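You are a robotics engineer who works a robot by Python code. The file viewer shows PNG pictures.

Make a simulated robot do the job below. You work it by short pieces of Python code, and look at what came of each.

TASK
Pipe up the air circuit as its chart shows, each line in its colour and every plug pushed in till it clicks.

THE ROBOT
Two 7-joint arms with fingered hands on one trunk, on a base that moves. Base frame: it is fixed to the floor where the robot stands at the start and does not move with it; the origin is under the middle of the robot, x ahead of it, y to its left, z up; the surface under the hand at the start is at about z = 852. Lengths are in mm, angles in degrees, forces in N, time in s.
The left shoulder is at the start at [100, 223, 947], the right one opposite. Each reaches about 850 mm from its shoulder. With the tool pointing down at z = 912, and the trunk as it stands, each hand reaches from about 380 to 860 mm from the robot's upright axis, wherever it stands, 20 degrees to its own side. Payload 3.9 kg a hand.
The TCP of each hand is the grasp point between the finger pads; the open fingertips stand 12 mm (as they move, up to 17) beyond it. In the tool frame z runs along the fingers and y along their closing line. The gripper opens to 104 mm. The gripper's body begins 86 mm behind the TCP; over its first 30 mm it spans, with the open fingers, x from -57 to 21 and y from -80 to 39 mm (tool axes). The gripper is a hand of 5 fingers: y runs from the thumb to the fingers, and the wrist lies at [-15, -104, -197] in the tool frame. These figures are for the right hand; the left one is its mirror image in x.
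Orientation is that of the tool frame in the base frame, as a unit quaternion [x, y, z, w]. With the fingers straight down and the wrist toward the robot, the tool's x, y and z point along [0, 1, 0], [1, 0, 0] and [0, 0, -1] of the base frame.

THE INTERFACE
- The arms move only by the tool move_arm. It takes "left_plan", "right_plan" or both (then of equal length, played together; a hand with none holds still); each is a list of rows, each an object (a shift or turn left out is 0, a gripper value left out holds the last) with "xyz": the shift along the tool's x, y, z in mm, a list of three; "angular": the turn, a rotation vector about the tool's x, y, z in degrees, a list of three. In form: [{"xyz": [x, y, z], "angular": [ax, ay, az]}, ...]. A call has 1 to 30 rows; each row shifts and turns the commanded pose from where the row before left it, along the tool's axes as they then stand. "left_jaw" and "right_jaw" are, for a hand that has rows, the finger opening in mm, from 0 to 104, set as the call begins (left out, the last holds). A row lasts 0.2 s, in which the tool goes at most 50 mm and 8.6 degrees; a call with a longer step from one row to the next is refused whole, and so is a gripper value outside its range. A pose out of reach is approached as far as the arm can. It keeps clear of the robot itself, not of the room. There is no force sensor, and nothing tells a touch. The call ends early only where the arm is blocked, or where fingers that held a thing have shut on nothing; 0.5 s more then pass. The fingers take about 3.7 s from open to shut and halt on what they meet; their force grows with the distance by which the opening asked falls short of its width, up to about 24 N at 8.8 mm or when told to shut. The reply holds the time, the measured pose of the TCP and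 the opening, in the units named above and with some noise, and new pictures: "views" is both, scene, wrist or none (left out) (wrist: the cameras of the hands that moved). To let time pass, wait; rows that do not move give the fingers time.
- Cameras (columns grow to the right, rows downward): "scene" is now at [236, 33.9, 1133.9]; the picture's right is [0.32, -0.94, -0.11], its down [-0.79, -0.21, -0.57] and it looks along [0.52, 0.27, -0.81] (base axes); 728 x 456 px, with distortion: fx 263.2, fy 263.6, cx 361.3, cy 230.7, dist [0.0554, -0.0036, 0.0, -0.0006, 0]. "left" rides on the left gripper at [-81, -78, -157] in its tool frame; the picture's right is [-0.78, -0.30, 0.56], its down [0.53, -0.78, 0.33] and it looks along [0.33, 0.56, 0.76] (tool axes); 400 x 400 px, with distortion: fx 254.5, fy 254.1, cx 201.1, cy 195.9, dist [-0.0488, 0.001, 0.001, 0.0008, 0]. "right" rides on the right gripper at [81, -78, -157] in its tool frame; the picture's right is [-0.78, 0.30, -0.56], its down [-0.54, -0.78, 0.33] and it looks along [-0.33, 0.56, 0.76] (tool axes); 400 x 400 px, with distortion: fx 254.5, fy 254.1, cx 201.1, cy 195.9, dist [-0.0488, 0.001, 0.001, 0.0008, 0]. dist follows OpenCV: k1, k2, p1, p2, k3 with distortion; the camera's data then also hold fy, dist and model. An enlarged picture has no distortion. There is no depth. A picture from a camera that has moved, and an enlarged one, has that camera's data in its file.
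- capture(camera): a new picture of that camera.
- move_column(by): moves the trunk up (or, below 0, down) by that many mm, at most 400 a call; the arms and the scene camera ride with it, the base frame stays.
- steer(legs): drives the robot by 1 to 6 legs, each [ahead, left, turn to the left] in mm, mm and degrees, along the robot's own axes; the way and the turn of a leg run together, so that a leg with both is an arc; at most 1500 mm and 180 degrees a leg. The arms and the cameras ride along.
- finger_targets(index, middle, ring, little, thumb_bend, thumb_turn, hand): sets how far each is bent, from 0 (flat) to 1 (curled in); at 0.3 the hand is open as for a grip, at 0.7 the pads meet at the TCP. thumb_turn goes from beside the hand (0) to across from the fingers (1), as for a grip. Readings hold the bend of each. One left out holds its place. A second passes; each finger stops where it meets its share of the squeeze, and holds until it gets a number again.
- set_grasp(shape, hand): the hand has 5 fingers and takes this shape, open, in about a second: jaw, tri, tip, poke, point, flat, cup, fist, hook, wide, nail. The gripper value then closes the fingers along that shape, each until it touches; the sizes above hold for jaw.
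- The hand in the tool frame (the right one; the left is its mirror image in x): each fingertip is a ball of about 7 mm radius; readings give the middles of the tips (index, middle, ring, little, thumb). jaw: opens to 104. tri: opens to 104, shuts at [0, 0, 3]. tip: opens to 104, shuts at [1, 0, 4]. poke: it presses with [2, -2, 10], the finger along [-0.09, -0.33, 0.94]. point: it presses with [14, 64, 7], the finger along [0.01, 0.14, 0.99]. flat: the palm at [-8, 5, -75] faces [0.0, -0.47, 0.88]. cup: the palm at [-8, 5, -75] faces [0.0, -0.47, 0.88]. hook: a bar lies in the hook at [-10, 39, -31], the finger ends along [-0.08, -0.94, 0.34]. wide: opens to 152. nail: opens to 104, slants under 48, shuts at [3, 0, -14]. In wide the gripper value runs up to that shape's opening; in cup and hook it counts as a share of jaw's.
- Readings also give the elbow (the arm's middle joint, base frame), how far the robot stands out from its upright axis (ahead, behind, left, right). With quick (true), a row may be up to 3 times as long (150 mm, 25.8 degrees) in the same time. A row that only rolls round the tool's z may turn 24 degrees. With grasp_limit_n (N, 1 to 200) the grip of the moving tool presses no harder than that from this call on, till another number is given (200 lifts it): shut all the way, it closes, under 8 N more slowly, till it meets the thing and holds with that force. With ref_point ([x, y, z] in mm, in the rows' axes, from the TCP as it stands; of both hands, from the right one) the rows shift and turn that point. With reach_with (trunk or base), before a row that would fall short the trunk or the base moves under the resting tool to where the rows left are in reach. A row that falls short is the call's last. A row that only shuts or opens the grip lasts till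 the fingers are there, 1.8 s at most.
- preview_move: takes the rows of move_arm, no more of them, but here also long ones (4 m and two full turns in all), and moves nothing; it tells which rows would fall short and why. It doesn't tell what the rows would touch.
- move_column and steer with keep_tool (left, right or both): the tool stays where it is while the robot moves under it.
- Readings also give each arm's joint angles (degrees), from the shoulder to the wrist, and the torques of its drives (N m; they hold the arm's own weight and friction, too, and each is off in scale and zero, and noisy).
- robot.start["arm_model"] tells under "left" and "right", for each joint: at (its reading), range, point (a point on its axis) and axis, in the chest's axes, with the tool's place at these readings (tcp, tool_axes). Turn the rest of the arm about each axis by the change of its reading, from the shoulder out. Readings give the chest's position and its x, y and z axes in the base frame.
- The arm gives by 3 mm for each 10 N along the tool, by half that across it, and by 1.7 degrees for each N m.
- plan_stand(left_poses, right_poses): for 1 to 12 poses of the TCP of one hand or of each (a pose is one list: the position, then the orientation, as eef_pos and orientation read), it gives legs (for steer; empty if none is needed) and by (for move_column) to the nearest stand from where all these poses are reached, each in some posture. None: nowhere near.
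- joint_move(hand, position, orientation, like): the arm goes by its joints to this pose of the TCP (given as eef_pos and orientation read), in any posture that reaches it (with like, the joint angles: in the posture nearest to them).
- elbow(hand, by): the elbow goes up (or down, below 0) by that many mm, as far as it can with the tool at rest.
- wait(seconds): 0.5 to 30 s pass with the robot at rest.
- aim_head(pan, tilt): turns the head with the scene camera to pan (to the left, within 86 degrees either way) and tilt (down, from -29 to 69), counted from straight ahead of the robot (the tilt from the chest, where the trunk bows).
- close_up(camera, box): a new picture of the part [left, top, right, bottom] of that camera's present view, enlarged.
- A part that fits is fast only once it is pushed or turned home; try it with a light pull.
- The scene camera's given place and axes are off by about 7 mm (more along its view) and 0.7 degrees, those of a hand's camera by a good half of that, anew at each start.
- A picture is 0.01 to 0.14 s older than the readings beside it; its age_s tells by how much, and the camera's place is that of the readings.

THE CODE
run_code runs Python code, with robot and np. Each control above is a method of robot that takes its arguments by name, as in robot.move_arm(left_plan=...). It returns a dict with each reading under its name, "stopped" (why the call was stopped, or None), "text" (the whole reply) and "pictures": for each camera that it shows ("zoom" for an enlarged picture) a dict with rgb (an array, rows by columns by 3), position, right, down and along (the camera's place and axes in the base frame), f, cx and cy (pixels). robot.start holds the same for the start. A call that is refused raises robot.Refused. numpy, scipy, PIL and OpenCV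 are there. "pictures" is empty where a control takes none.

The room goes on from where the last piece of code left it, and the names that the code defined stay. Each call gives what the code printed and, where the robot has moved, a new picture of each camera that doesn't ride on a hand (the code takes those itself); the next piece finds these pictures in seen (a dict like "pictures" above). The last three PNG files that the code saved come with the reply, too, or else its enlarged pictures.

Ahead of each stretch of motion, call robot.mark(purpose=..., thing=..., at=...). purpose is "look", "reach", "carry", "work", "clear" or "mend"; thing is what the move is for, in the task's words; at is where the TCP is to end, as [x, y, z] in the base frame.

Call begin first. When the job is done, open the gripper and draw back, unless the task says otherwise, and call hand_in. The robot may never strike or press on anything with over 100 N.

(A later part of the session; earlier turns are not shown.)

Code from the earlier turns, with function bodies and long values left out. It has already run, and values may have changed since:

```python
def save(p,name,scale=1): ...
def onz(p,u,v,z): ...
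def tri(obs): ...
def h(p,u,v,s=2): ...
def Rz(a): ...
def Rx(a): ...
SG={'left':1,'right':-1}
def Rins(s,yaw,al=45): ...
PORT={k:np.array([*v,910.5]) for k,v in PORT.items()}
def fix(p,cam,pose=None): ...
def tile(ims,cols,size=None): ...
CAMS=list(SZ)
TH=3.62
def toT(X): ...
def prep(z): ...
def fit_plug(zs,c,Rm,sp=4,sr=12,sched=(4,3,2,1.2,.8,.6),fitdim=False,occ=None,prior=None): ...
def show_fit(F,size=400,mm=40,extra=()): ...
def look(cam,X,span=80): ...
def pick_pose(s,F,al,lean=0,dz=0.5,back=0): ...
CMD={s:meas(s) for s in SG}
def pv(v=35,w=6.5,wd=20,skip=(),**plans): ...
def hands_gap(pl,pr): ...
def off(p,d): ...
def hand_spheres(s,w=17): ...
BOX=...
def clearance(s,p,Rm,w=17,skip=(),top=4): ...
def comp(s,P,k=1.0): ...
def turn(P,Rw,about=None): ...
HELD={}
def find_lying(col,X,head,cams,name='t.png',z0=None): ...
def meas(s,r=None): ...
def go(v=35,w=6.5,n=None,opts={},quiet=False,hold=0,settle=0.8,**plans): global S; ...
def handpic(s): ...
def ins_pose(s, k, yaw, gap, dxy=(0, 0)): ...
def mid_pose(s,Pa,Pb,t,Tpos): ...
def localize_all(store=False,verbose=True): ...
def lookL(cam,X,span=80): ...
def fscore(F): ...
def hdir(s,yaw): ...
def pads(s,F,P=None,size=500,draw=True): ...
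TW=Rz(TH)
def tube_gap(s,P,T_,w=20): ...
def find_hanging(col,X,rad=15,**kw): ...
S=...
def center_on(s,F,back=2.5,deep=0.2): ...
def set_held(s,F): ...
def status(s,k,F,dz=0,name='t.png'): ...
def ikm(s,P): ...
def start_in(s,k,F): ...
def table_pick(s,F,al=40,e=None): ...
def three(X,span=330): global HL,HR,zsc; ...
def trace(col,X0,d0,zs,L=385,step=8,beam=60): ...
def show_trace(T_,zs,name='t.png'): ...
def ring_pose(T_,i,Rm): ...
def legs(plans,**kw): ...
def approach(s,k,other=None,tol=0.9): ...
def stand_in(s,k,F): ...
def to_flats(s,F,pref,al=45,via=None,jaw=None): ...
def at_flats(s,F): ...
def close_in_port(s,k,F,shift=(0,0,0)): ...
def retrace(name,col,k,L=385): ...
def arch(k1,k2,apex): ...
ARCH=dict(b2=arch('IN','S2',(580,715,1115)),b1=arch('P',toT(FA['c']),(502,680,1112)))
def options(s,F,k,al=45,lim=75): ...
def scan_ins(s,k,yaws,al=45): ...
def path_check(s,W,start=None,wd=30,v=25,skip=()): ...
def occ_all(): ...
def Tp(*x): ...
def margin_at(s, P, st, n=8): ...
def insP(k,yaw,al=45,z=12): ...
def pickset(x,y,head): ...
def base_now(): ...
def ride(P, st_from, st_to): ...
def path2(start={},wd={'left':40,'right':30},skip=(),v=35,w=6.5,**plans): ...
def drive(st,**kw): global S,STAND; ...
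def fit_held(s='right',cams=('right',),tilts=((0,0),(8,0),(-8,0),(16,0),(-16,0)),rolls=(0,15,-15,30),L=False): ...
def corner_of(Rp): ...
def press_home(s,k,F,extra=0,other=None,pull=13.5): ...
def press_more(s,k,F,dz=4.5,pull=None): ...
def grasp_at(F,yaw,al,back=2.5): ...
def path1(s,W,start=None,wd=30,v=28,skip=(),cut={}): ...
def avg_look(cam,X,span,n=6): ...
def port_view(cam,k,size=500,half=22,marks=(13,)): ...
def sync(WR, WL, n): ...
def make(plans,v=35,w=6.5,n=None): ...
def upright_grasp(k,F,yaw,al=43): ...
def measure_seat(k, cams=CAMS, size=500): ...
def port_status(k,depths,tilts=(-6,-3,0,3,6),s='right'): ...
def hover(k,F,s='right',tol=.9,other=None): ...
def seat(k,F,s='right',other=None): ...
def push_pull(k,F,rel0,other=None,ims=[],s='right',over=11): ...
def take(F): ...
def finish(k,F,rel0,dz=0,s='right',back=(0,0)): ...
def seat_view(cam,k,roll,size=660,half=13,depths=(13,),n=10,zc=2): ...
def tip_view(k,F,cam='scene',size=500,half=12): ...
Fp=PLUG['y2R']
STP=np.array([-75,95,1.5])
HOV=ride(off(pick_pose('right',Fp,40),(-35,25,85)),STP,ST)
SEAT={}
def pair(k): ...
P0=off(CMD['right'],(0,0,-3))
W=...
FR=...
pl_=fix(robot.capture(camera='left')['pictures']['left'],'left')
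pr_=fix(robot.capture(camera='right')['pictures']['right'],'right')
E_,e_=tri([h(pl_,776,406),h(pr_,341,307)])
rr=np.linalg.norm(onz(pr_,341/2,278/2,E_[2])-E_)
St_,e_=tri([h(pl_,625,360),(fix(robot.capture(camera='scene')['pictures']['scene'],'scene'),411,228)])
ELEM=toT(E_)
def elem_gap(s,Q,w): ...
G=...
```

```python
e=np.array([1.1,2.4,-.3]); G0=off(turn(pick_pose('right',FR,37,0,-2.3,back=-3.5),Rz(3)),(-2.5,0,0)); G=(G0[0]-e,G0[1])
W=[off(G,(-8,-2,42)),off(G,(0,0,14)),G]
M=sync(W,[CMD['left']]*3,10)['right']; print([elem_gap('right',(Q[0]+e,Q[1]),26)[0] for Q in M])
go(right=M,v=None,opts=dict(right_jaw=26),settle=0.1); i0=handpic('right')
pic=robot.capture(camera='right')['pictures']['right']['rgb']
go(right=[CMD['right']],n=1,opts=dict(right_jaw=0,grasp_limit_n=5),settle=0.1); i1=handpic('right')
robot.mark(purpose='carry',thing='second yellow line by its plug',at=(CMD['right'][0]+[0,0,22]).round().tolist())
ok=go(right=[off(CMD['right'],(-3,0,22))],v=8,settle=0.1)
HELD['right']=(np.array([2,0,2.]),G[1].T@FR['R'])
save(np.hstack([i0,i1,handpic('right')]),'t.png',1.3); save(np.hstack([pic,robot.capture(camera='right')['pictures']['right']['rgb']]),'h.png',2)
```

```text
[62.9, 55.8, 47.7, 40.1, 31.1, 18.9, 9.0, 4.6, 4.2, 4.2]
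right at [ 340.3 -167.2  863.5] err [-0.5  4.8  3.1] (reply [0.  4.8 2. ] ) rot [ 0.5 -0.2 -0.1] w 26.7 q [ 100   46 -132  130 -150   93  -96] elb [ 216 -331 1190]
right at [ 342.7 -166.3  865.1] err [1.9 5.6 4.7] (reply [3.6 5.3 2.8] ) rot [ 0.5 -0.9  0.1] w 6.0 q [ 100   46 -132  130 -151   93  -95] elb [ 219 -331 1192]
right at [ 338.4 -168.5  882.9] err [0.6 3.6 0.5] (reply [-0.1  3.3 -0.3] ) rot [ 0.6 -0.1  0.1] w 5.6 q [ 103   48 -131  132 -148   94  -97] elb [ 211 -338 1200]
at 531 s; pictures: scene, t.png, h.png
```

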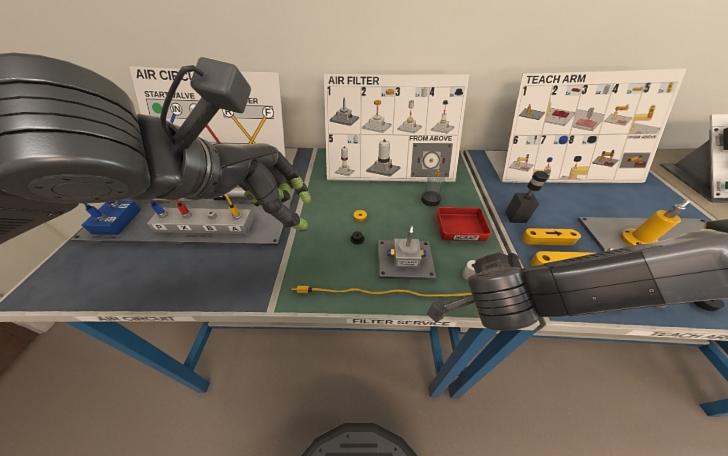

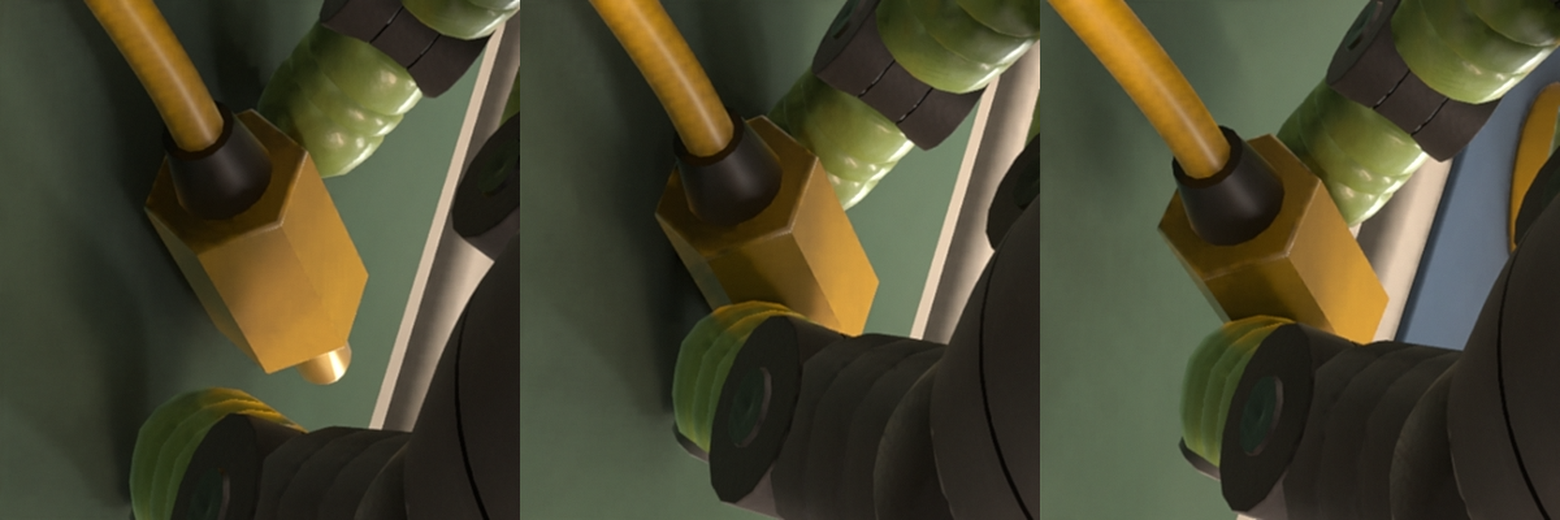

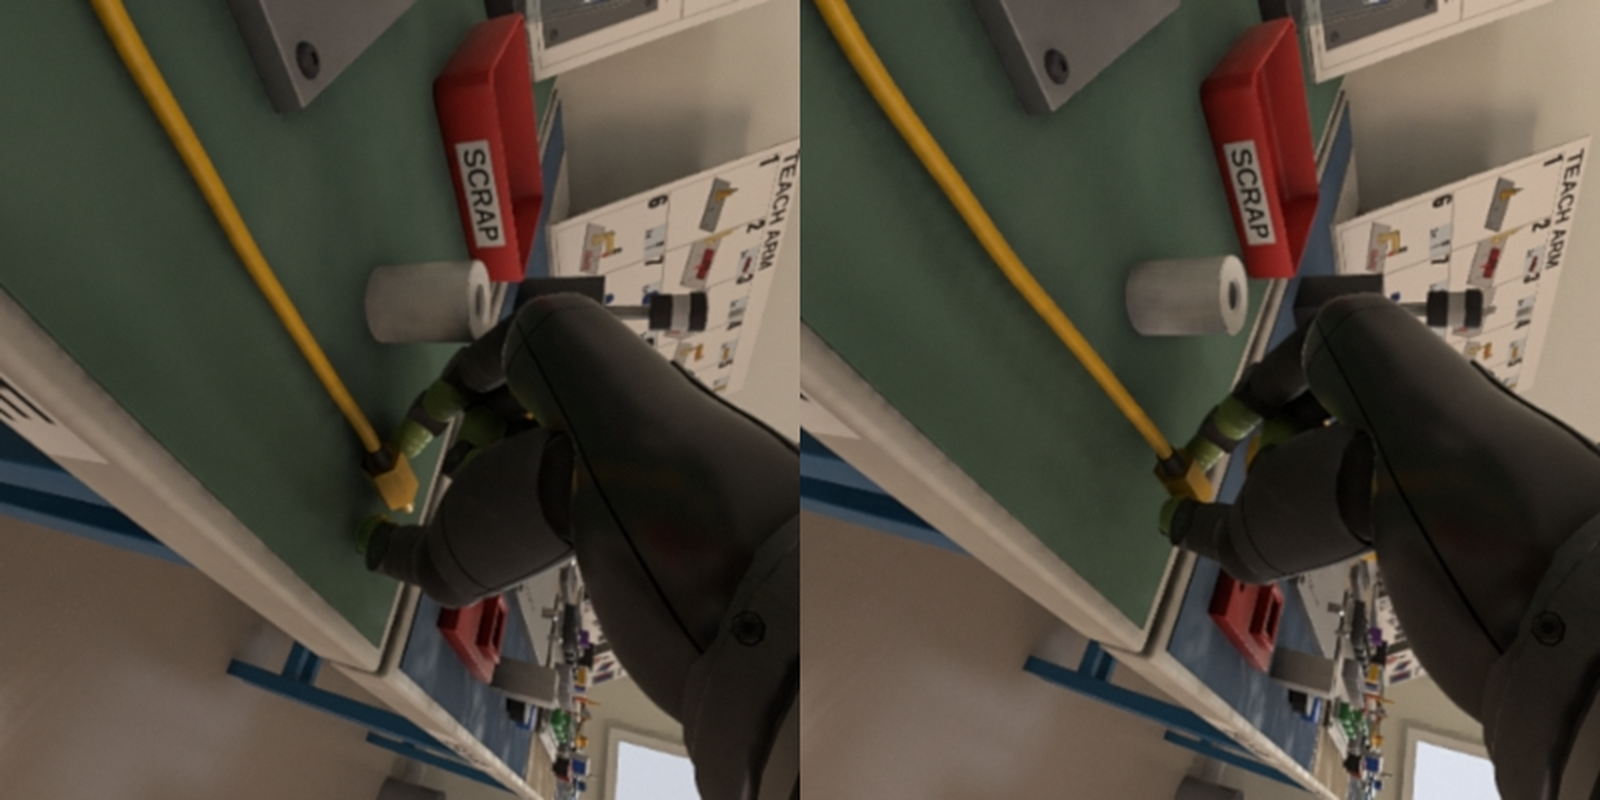

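```python
BOX['filter']=(397,-45,850,457,45,968); BOX['plate']=(365,-65,850,490,65,862); BOX['elem']=(372,-163,850,403,-133,890)
P0=CMD['right']; U=(Tp(326,-72,965),Rins('right',TH+5,42))
W=[mid_pose('right',P0,U,.45,(324,-148,938)),U]
pv(right=W)
robot.mark(purpose='carry',thing='second yellow line',at=U[0].round().tolist())
go(right=W,opts=dict(grasp_limit_n=8))
localize_all(); 
Fh=fit_held(cams=CAMS); pads('right',Fh,P=meas('right'))
zsc=look('scene',Tp(330,90,930),460); HL=look('left',CMD['left'][0],2000); HR=look('right',CMD['right'][0],2000)
FR=Fh; set_held('right',FR)
TUBE,c_=trace('y',FR['c']-20*FR['a'],-FR['a'],[zsc,HL,HR],beam=300); print(c_); print((TUBE[::4]@TW).round())
show_trace(TUBE,[zsc,HL,HR],'z1.png'); save(tile(Fh['ims'],3),'t.png')
```

```text
15 rows: every row is in reach
right fingertips at the last pose, as now bent (base frame): [[343.0, -43.0, 961.0], [334.0, -94.0, 994.0], [334.0, -112.0, 987.0], [335.0, -123.0, 982.0], [316.0, -47.0, 962.0]]
  right [('index/elem', (14.2, 0)), ('index/table', (25.7, 0)), ('thumb/table', (25.8, 0)), ('mid/elem', (29.1, 0)), ('index/filter', (43.0, 14))]
  hands apart (217, 'thumb', 'cam')
right at [329.  -50.8 965.1] err [-0.9  0.5  0.1] (reply [ 1.4  0.9 -0.5] ) rot [ 0.6 -0.1 -0.1] w 6.3 q [ 102   81 -119  127  -99   15 -121] elb [  55 -439 1176]
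  scene {'B': 0.0}
  left {}
  right {'B': 0.03, 'F': 0.03}
held [3.  0.2 4.3] al 34.5 skew 0.1 roll -19.3 [51, 48, 38] [0.61, 0.41, 0.69]
    index y 14.8 toward-hand -0.1 toward-tip 5.2 | angle from corner (+ toward hand) -20 32 0.16
    thumb y -13.4 toward-hand 1.1 toward-tip 2.0 | angle from corner (+ toward hand) 24 51 0.17
2.393227795547261
[[ 325.  -64.  984.]
 [ 327.  -44. 1009.]
 [ 328.  -17. 1025.]
 [ 331.   15. 1023.]
 [ 330.   46. 1016.]
 [ 333.   73. 1001.]
 [ 337.   99.  982.]
 [ 331.  122.  961.]
 [ 329.  146.  940.]
 [ 334.  170.  920.]
 [ 330.  195.  901.]
 [ 330.  224.  887.]
 [ 335.  251.  872.]]
at 535 s; pictures: scene, z1.png, t.png
```

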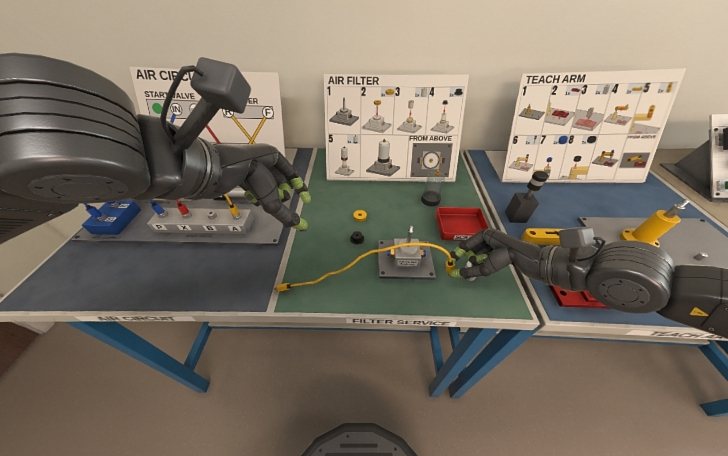

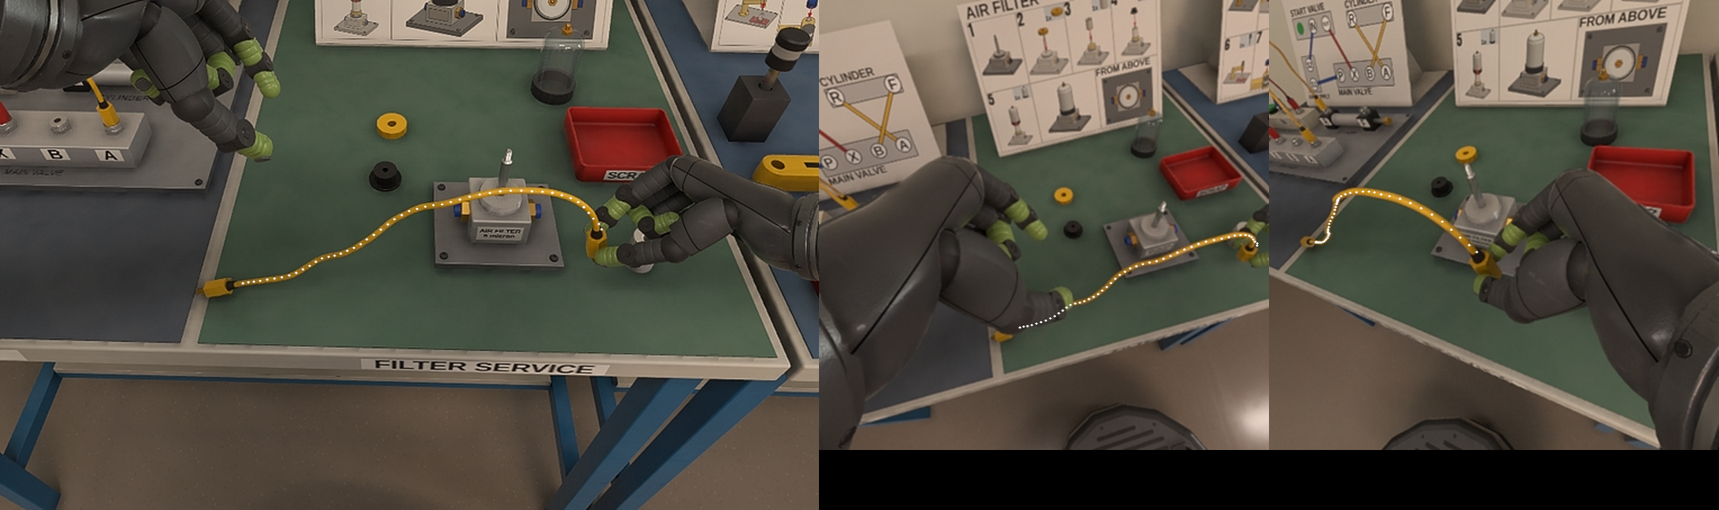

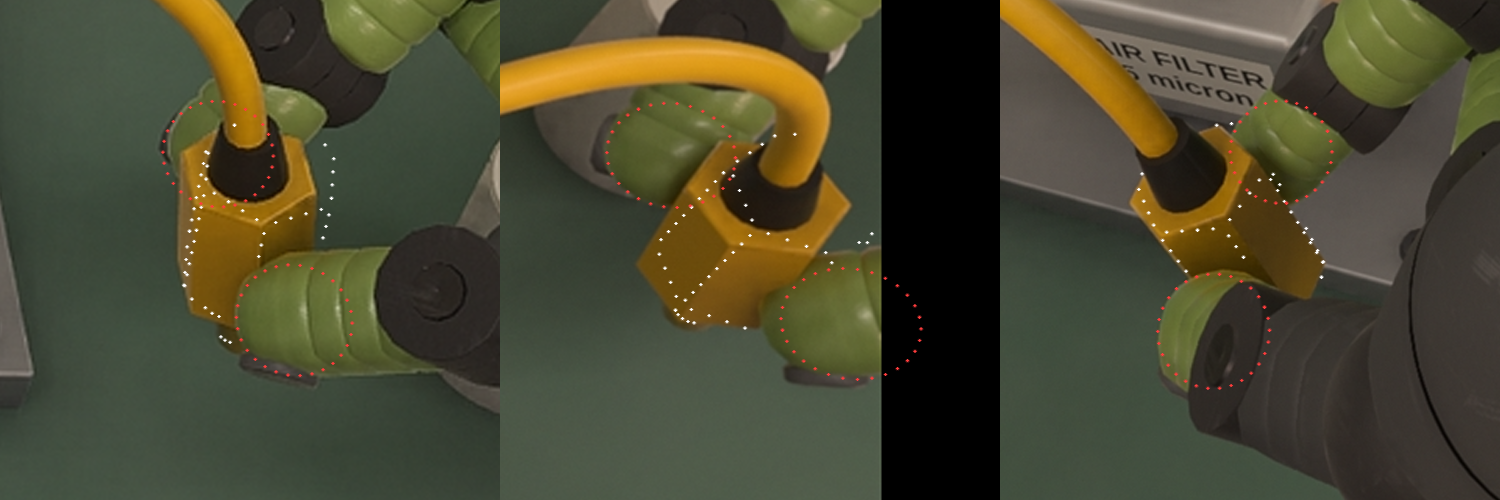

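```python
def fit_held2(L=False,cams=CAMS,als=(26,32,38,44),rolls=(-8,-18),s='right'):
    p,R_=meas(s); zs=[prep(z) for z in ((lookL if L else look)(cam,p+R_@[0,0,6.]) for cam in cams) if z is not None]; occ=occ_all(); Fs=[]
    for al in als:
        a=np.array([-np.cos(np.radians(al)),0,np.sin(np.radians(al))]); x=np.array([0,1.,0]); Rh=np.stack([x,np.cross(a,x),a],1)
        for r in rolls:
            for b in (0,3): Fs.append(fit_plug(zs,p+R_@(np.array([0,-1,5.5])-b*a),R_@Rh@Rz(-r),sp=3,sr=np.array([8,8,15]),occ=occ,sched=(3,2,1.5,1,.7,.6)))
    F=max(Fs,key=fscore); hd=(R_.T@(F['c']-p),R_.T@F['R']); a=hd[1][:,2]; yl=hd[1][1]
    print('held',hd[0].round(1),'al',np.degrees(np.arctan2(a[2],SG[s]*a[0])).round(1),'skew',np.degrees(np.arcsin(a[1])).round(1),'roll',((np.degrees(np.arctan2(yl[1],yl[0]))+30)%60-30).round(1),[int(e['vis'].sum()) for e in F['E']],F['score'])
    F['ims']=show_fit(F,500,32); return F
FR=fit_held2(); pads('right',FR,P=meas('right')); set_held('right',FR); save(tile(FR['ims'],3),'t.png')
```

```text
held [1.7 1.3 6.9] al 29.1 skew -2.0 roll -6.2 [50, 56, 37] [0.96, 0.94, 0.97]
    index y 13.8 toward-hand 1.0 toward-tip 2.4 | angle from corner (+ toward hand) -2 29 0.11
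    thumb y -14.6 toward-hand 2.6 toward-tip 0.2 | angle from corner (+ toward hand) 16 66 0.27
at 535 s; pictures: t.png
```

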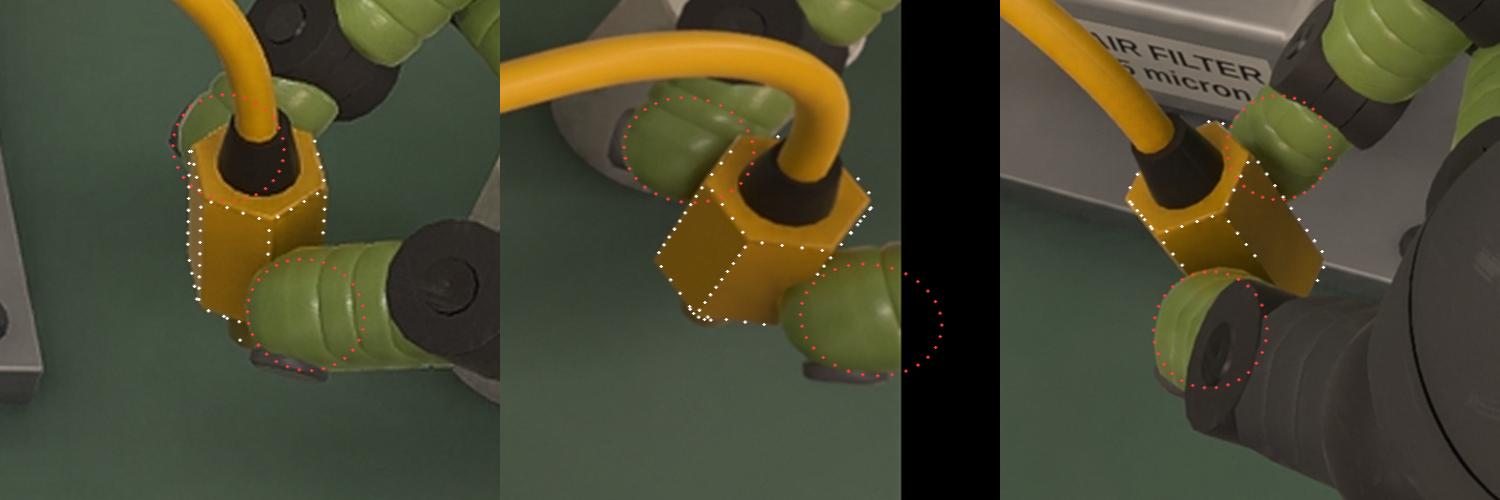

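```python
LA=(Tp(563,455,1122),Rins('left',TH+35,70))
print(tube_gap('left',off(LA,(0,0,-5)),ARCH['y1'],0),tube_gap('left',LA,ARCH['r'],0))
for st in ((5,390,4),(5,440,4),(-10,420,0)):
  print(st,margin_at('left',LA,(*st,0),n=16),[margin_at('right',P,(*st,0),n=16) for P in (ins_pose('right','F',-6,0),insP('F',18,42),insP('F',-20,42),insP('B',-40),insP('B',-55),insP('B',-70),insP('B',-85))])
for yw in (-35,-45,-55,-65,-75,-85):
    I=insP('B',yw); Gh=off(I,(-5,0,35)); print(yw,clearance('right',*I,28,skip=['B'],top=2),[(n,*tube_gap('right',I,ARCH[n],28)) for n in ('r','y1')],'| grasp',[(n,*tube_gap('right',Gh,ARCH[n],28)) for n in ('r','y1')],hands_gap(LA,Gh))
for yw in (-15,-6,5,18):
    I=ins_pose('right','F',yw,-4); print('F',yw,clearance('right',*I,28,skip=['F'],top=2),hands_gap(LA,I),tube_gap('right',I,ARCH['y1']),hands_gap(LA,insP('F',yw,42)))
```

```text
(17, 'index') (87, 'little')
(5, 390, 4) 33 [38, 19, 11, 18, 20, 12, 5]
(5, 440, 4) 28 [48, 5, 14, 15, 26, 19, 11]
(-10, 420, 0) 30 [53, 18, 17, 16, 22, 14, 6]
-35 [('ring/A', -12.4), ('mid/A', -7.3)] [('r', 48, 'thumb'), ('y1', -1, 'mid')] | grasp [('r', 48, 'thumb'), ('y1', -2, 'mid')] (72, 'wrist', 'cam')
-45 [('mid/A', -5.8), ('ring/A', -2.6)] [('r', 45, 'thumb'), ('y1', 3, 'mid')] | grasp [('r', 45, 'thumb'), ('y1', 2, 'index')] (75, 'wrist', 'cam')
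-55 [('mid/A', -2.1), ('index/A', 0.9)] [('r', 41, 'thumb'), ('y1', 7, 'index')] | grasp [('r', 41, 'thumb'), ('y1', 4, 'index')] (77, 'little', 'cam')
-65 [('index/A', 1.2), ('mid/A', 4.0)] [('r', 37, 'thumb'), ('y1', 8, 'index')] | grasp [('r', 38, 'thumb'), ('y1', 7, 'index')] (77, 'little', 'cam')
-75 [('index/A', 3.4), ('mid/A', 12.0)] [('r', 32, 'thumb'), ('y1', 13, 'index')] | grasp [('r', 36, 'thumb'), ('y1', 13, 'index')] (77, 'little', 'cam')
-85 [('index/A', 8.6), ('thumb/X', 17.1)] [('r', 27, 'thumb'), ('y1', 18, 'index')] | grasp [('r', 32, 'thumb'), ('y1', 18, 'index')] (74, 'little', 'cam')
F -15 [('little/rod', 15.9), ('ring/rod', 23.7)] (109, 'thumb', 'cam') (83, 'thumb') (67, 'thumb', 'cam')
F -6 [('little/rod', 15.9), ('ring/rod', 23.7)] (123, 'thumb', 'cam') (92, 'thumb') (82, 'thumb', 'cam')
F 5 [('little/rod', 15.9), ('ring/rod', 23.7)] (140, 'thumb', 'cam') (99, 'thumb') (98, 'thumb', 'cam')
F 18 [('little/rod', 18.6), ('ring/rod', 25.2)] (158, 'thumb', 'cam') (104, 'thumb') (116, 'thumb', 'cam')
at 535 s; pictures: none, as the robot has not moved
```

```python
G=ring_pose(TUBE,28,Rins('left',TH+2,55)); G=comp('left',G); PG=(G[0]-50*G[1][:,2],G[1]); pv(left=[PG,G],wd=40)
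robot.mark(purpose='reach',thing='second yellow line, middle',at=G[0].round().tolist())
go(left=[PG,G],settle=0.1); i0=handpic('left')
go(left=[G],n=1,opts=dict(left_jaw=0,grasp_limit_n=8),settle=0.1); i1=handpic('left')
save(np.hstack([i0,i1]),'t.png',1.5)
R0_,L0=CMD['right'],CMD['left']
RP=(Tp(340,-45,985),Rins('right',TH-5,34)); LP=(Tp(340,24,1175),Rins('left',TH,70))
WR=[mid_pose('right',R0_,RP,.3,(329,-64,970)),mid_pose('right',R0_,RP,.7,(335,-52,979)),RP]
WL=[mid_pose('left',L0,LP,.25,(333,85,1045)),mid_pose('left',L0,LP,.7,(337,48,1130)),LP]
M=sync(WR,WL,12); path2(v=None,wd=dict(left=0,right=15),**M); legs(M,v=None)
```

```text
7 rows: every row is in reach
left fingertips at the last pose, as now bent (base frame): [[353.0, 137.0, 950.0], [318.0, 171.0, 986.0], [313.0, 189.0, 984.0], [311.0, 201.0, 983.0], [298.0, 133.0, 950.0]]
  left [('index/filter', (71.0, 6)), ('index/table', (89.9, 6)), ('thumb/table', (90.0, 6)), ('index/plate', (92.6, 6)), ('mid/filter', (105.8, 5))]
  hands apart (168, 'index', 'index')
left at [325.4 135.9 953.9] err [ 1.5 -0.1  2.7] (reply [0.5 3.2 2.9] ) rot [-0.5 -0.4 -0.2] w 40.0 q [ 60  41 -69 131  34 -69  98] elb [ 126  539 1038]
left at [325.3 135.9 953.8] err [ 1.4 -0.   2.5] (reply [0.3 3.1 2.9] ) rot [-0.4 -0.4 -0.2] w 0.0 q [ 60  41 -69 131  34 -69  98] elb [ 128  539 1036]
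every row is in reach
left fingertips at the last pose, as now bent (base frame): [[340.0, 44.0, 1175.0], [331.0, 75.0, 1225.0], [327.0, 93.0, 1228.0], [326.0, 105.0, 1229.0], [334.0, 50.0, 1173.0]]
right fingertips at the last pose, as now bent (base frame): [[356.0, -17.0, 982.0], [338.0, -70.0, 1008.0], [335.0, -85.0, 998.0], [334.0, -96.0, 992.0], [329.0, -18.0, 983.0]]
0 ('r', [326, -71, 965], ('index/filter', 44.8), []) ('l', [332, 112, 961], '', []) 165
1 ('r', [327, -70, 966], ('index/filter', 43.9), []) ('l', [332, 106, 982], '', []) 158
2 ('r', [327, -68, 967], ('index/filter', 42.5), []) ('l', [332, 98, 1007], '', []) 152
3 ('r', [328, -65, 969], ('index/filter', 40.9), []) ('l', [333, 90, 1032], '', []) 149
4 ('r', [330, -63, 971], ('index/filter', 39.2), []) ('l', [333, 81, 1056], '', []) 149
5 ('r', [331, -59, 973], ('index/filter', 37.3), []) ('l', [334, 71, 1081], '', []) 151
6 ('r', [333, -56, 976], ('index/filter', 35.4), []) ('l', [336, 60, 1105], '', []) 155
7 ('r', [335, -52, 979], ('index/filter', 33.6), []) ('l', [337, 49, 1129], '', []) 159
8 ('r', [337, -49, 981], ('index/filter', 32.5), []) ('l', [338, 39, 1147], '', []) 156
9 ('r', [338, -47, 983], ('index/filter', 31.7), []) ('l', [339, 32, 1161], '', []) 149
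10 ('r', [339, -46, 984], ('index/filter', 31.2), []) ('l', [340, 27, 1170], '', []) 144
11 ('r', [340, -45, 985], ('index/filter', 31.1), []) ('l', [340, 24, 1175], '', []) 142
boot to ring [177, 169, 162, 157, 156, 157, 161, 168, 175, 182, 187, 189]
at 541 s; pictures: scene, t.png
```

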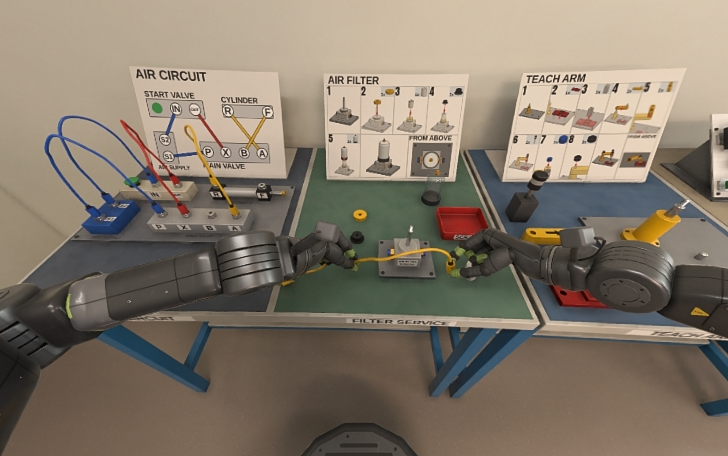

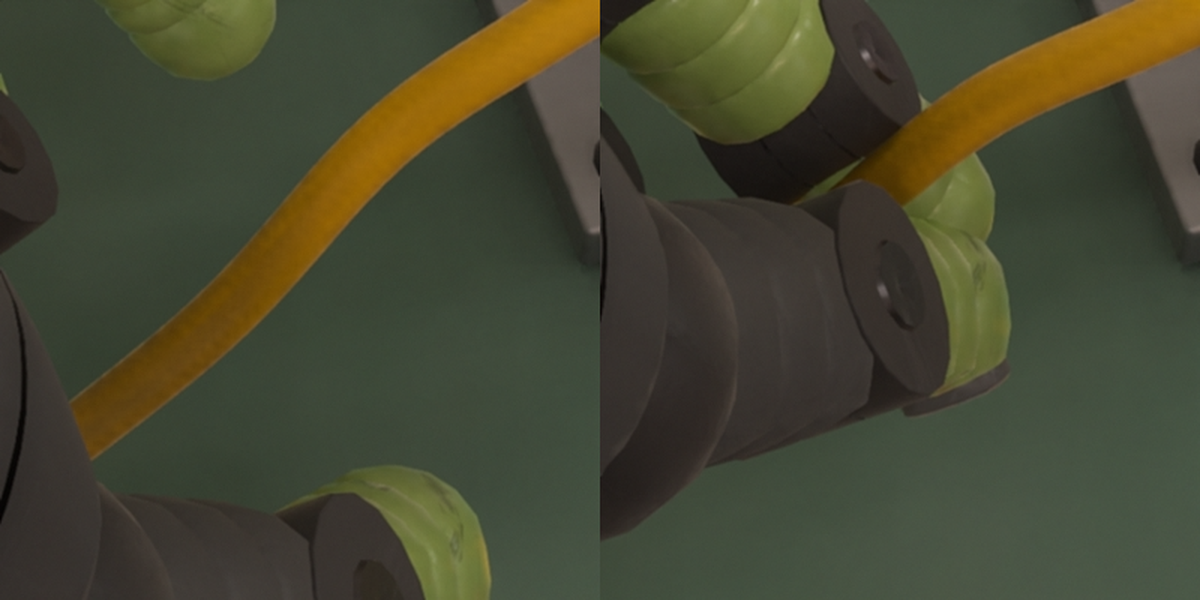

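```python
robot.mark(purpose='carry',thing='second yellow line to F and B',at=(PORT['F']+[0,0,32]).round().tolist())
if go(v=None,settle=0.2,**M):
    i0=handpic('right'); drive(np.array([5,450,4.]))
    localize_all(); FR=fit_held2(L=True); pads('right',FR); set_held('right',FR)
    three(Tp(480,420,1010),480)
    FA=find_hanging('y',CMD['left'][0]+Tp(0,65,-160),35); print('corner',corner_of(FA['R']),'held corner',corner_of(FR['R']),toT(FA['c']-CMD['left'][0]))
    save(tile(FR['ims']+FA['ims'],3),'t.png',.8)
```

```text
right at [341.1 -22.3 985.7] err [-1.1  1.2  0.7] (reply [ 0.1  2.3 -1.2] ) rot [ 0.7 -0.3  0.2] w 6.7 q [  82   79 -101  132 -150   17  -63] elb [  72 -435 1158]
left at [ 338.3   46.6 1176.6] err [0.5 1.1 1.6] (reply [0.4 2.5 1.7] ) rot [-0.4 -0.3  0. ] w 0.0 q [ 99  12 -63 108  66 -98  94] elb [ 234  400 1224]
base [  3.61 445.06   3.98] None
left [ 422.2  392.4 1176.8]
right [424.1 323.2 985.9]
  scene {'B': 0.02, 'F': 0.02}
  left {'F': 0.01}
  right {'B': 0.04, 'F': 0.02}
held [ 0.8 -0.1  5.2] al 35.5 skew 0.7 roll -7.1 [53, 49, 37] [1.0, 0.9, 0.99]
    index y 13.5 toward-hand 1.4 toward-tip 1.2 | angle from corner (+ toward hand) -1 28 0.05
    thumb y -13.9 toward-hand 2.2 toward-tip 0.8 | angle from corner (+ toward hand) 16 69 0.13
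 T [ 452.3  446.  1017.1] axis [ 0.22  0.34 -0.92] n [74, 35, 76] [0.42, 0.5, 0.37] off 0.21
corner 7.235747715959818 held corner 51.00978578312421 [  30.54   54.74 -158.2 ]
at 574 s; pictures: scene, z1.png, h.png, t.png
```

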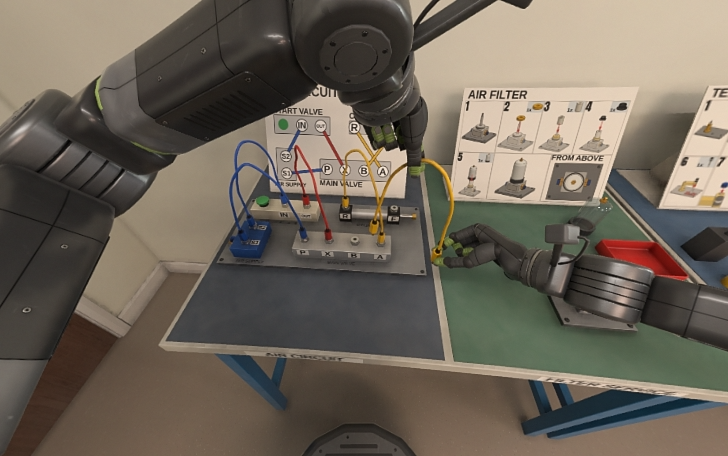

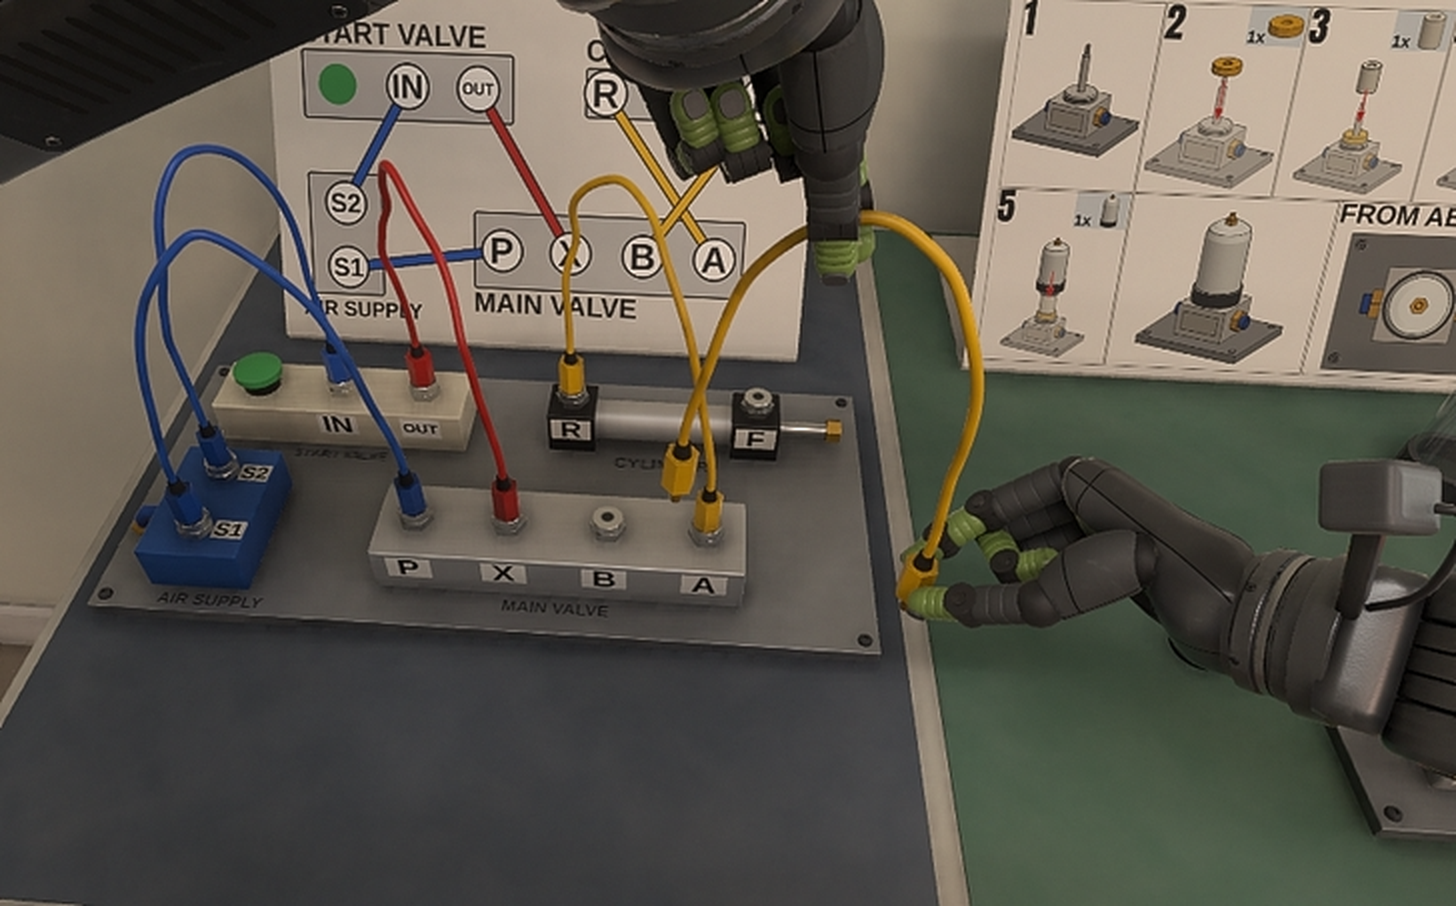

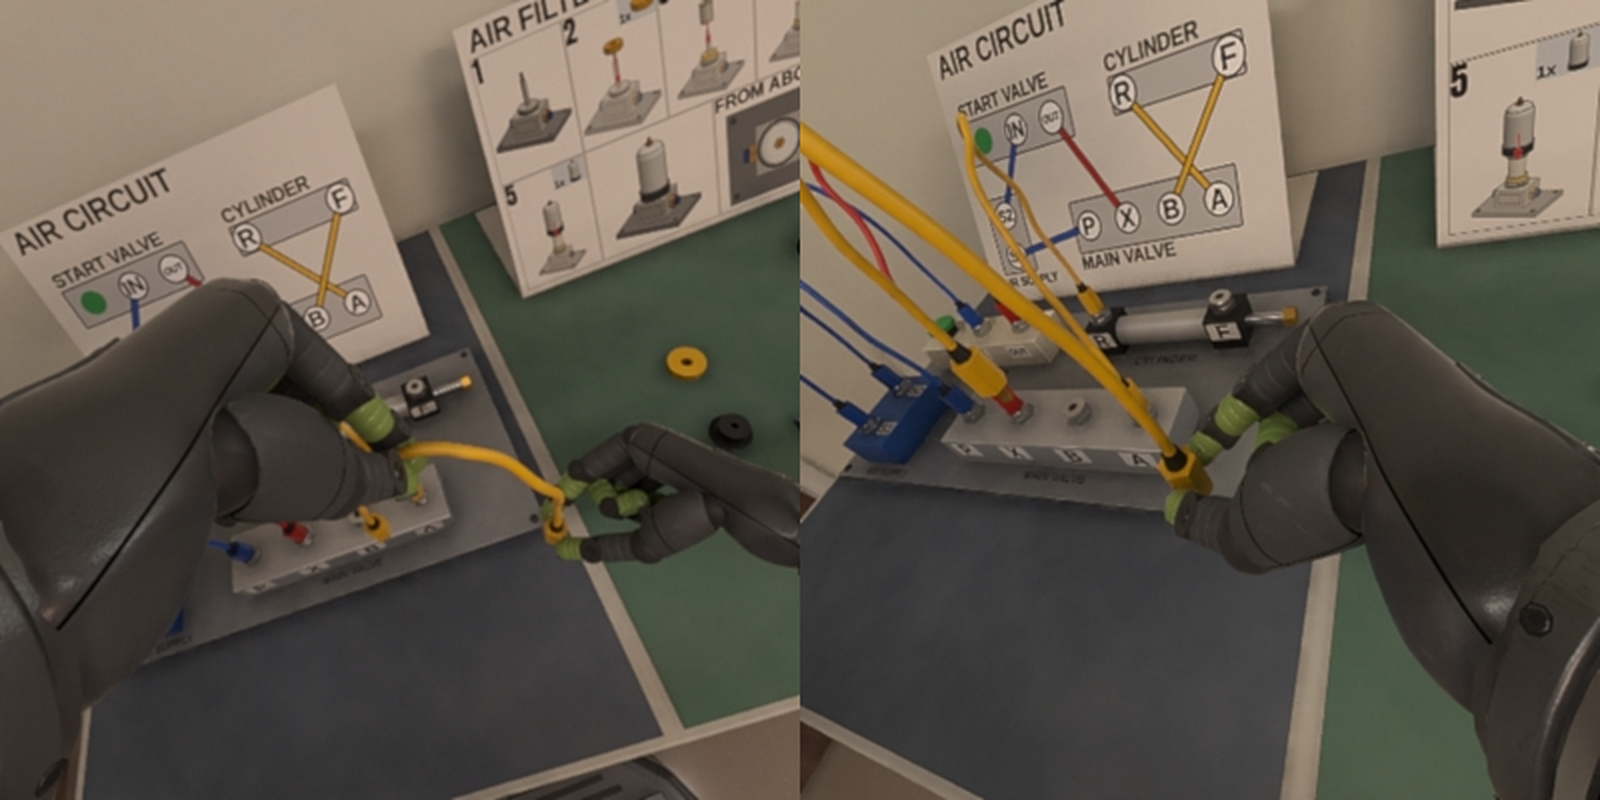

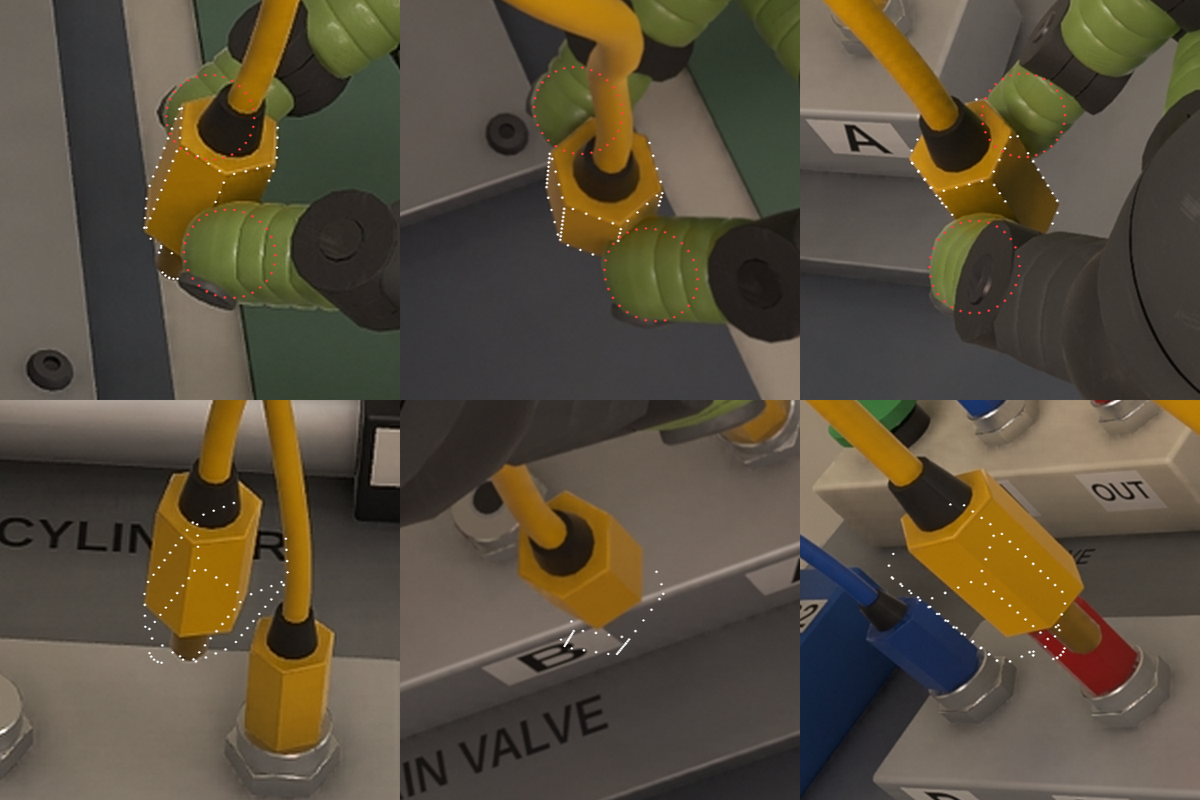

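```python
import inspect
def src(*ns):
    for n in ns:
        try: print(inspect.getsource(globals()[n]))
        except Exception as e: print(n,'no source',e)
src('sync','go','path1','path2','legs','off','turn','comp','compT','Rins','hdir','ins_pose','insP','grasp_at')
```

```text
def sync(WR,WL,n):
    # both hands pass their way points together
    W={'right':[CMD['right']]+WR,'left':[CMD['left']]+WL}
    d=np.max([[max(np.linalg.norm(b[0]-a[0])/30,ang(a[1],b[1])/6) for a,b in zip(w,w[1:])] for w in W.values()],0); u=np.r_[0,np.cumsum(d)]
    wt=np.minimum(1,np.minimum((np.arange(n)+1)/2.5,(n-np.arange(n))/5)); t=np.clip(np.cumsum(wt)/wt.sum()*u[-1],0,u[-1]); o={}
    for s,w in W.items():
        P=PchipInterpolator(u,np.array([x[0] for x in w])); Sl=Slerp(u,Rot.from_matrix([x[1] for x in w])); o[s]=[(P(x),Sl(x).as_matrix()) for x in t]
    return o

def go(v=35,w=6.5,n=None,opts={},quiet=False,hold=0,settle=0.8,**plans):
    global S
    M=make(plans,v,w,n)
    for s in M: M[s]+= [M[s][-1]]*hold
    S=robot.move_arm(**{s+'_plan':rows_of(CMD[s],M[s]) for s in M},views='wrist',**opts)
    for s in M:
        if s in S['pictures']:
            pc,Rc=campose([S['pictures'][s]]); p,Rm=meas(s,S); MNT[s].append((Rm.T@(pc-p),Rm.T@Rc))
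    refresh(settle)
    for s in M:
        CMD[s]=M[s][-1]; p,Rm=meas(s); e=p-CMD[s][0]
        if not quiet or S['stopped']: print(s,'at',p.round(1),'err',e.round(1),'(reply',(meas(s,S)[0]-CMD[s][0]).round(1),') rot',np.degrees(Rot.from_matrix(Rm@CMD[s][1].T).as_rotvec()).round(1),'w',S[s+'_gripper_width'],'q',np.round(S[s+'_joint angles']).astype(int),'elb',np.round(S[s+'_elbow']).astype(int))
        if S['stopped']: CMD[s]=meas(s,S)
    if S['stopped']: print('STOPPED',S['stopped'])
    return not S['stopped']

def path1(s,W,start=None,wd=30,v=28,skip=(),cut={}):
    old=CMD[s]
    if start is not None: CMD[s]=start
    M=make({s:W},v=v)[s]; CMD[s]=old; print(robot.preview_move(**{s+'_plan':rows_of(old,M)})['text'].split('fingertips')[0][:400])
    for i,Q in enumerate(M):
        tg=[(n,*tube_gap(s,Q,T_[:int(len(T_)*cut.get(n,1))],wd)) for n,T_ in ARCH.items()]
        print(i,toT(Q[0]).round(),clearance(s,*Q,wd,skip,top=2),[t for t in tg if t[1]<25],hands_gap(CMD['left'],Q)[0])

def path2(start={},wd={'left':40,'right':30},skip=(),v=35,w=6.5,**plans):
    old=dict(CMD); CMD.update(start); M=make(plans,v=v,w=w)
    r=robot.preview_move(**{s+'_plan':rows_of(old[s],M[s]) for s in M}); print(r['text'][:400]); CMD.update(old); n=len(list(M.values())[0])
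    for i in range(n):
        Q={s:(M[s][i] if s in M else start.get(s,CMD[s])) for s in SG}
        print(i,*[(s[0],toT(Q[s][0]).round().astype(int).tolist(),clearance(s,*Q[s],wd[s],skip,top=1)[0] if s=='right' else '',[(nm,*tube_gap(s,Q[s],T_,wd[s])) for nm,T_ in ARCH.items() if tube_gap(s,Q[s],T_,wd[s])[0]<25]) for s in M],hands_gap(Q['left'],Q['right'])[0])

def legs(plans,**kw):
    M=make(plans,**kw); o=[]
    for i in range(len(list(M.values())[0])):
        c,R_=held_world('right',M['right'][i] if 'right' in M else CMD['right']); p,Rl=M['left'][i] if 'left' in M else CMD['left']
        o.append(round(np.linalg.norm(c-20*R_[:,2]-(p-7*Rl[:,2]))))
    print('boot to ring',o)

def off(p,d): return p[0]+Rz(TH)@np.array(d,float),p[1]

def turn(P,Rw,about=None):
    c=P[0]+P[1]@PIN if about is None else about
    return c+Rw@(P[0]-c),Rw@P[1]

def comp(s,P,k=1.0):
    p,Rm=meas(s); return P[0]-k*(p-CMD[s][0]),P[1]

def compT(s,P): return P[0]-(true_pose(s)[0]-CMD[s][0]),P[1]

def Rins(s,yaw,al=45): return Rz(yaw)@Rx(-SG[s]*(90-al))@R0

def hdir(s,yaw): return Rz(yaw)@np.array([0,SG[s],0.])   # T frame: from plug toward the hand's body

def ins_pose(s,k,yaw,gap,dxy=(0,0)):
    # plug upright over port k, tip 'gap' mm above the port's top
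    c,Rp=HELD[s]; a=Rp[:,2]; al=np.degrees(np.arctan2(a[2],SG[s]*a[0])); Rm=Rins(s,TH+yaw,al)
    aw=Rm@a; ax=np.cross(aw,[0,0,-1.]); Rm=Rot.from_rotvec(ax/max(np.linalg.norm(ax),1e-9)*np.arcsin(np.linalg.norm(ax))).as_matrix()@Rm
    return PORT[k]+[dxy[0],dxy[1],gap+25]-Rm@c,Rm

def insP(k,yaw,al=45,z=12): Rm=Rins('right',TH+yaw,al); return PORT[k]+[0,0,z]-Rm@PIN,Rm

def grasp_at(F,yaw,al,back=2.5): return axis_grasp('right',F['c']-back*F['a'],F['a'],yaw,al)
at 574 s; pictures: none, as the robot has not moved
```

```python
r=robot.capture(camera='scene'); save(r['pictures']['scene']['rgb'],'s.png',2)
three(Tp(450,400,1050),420)
for s in ('left','right'): print(s,toT(CMD[s][0]).round(1),S[s+'_gripper_width'])
```

```text
left [ 421.8  391.3 1175.3] 0.0
right [425.1 322.  985.2] 6.7
at 578 s; pictures: s.png, z1.png, h.png
```

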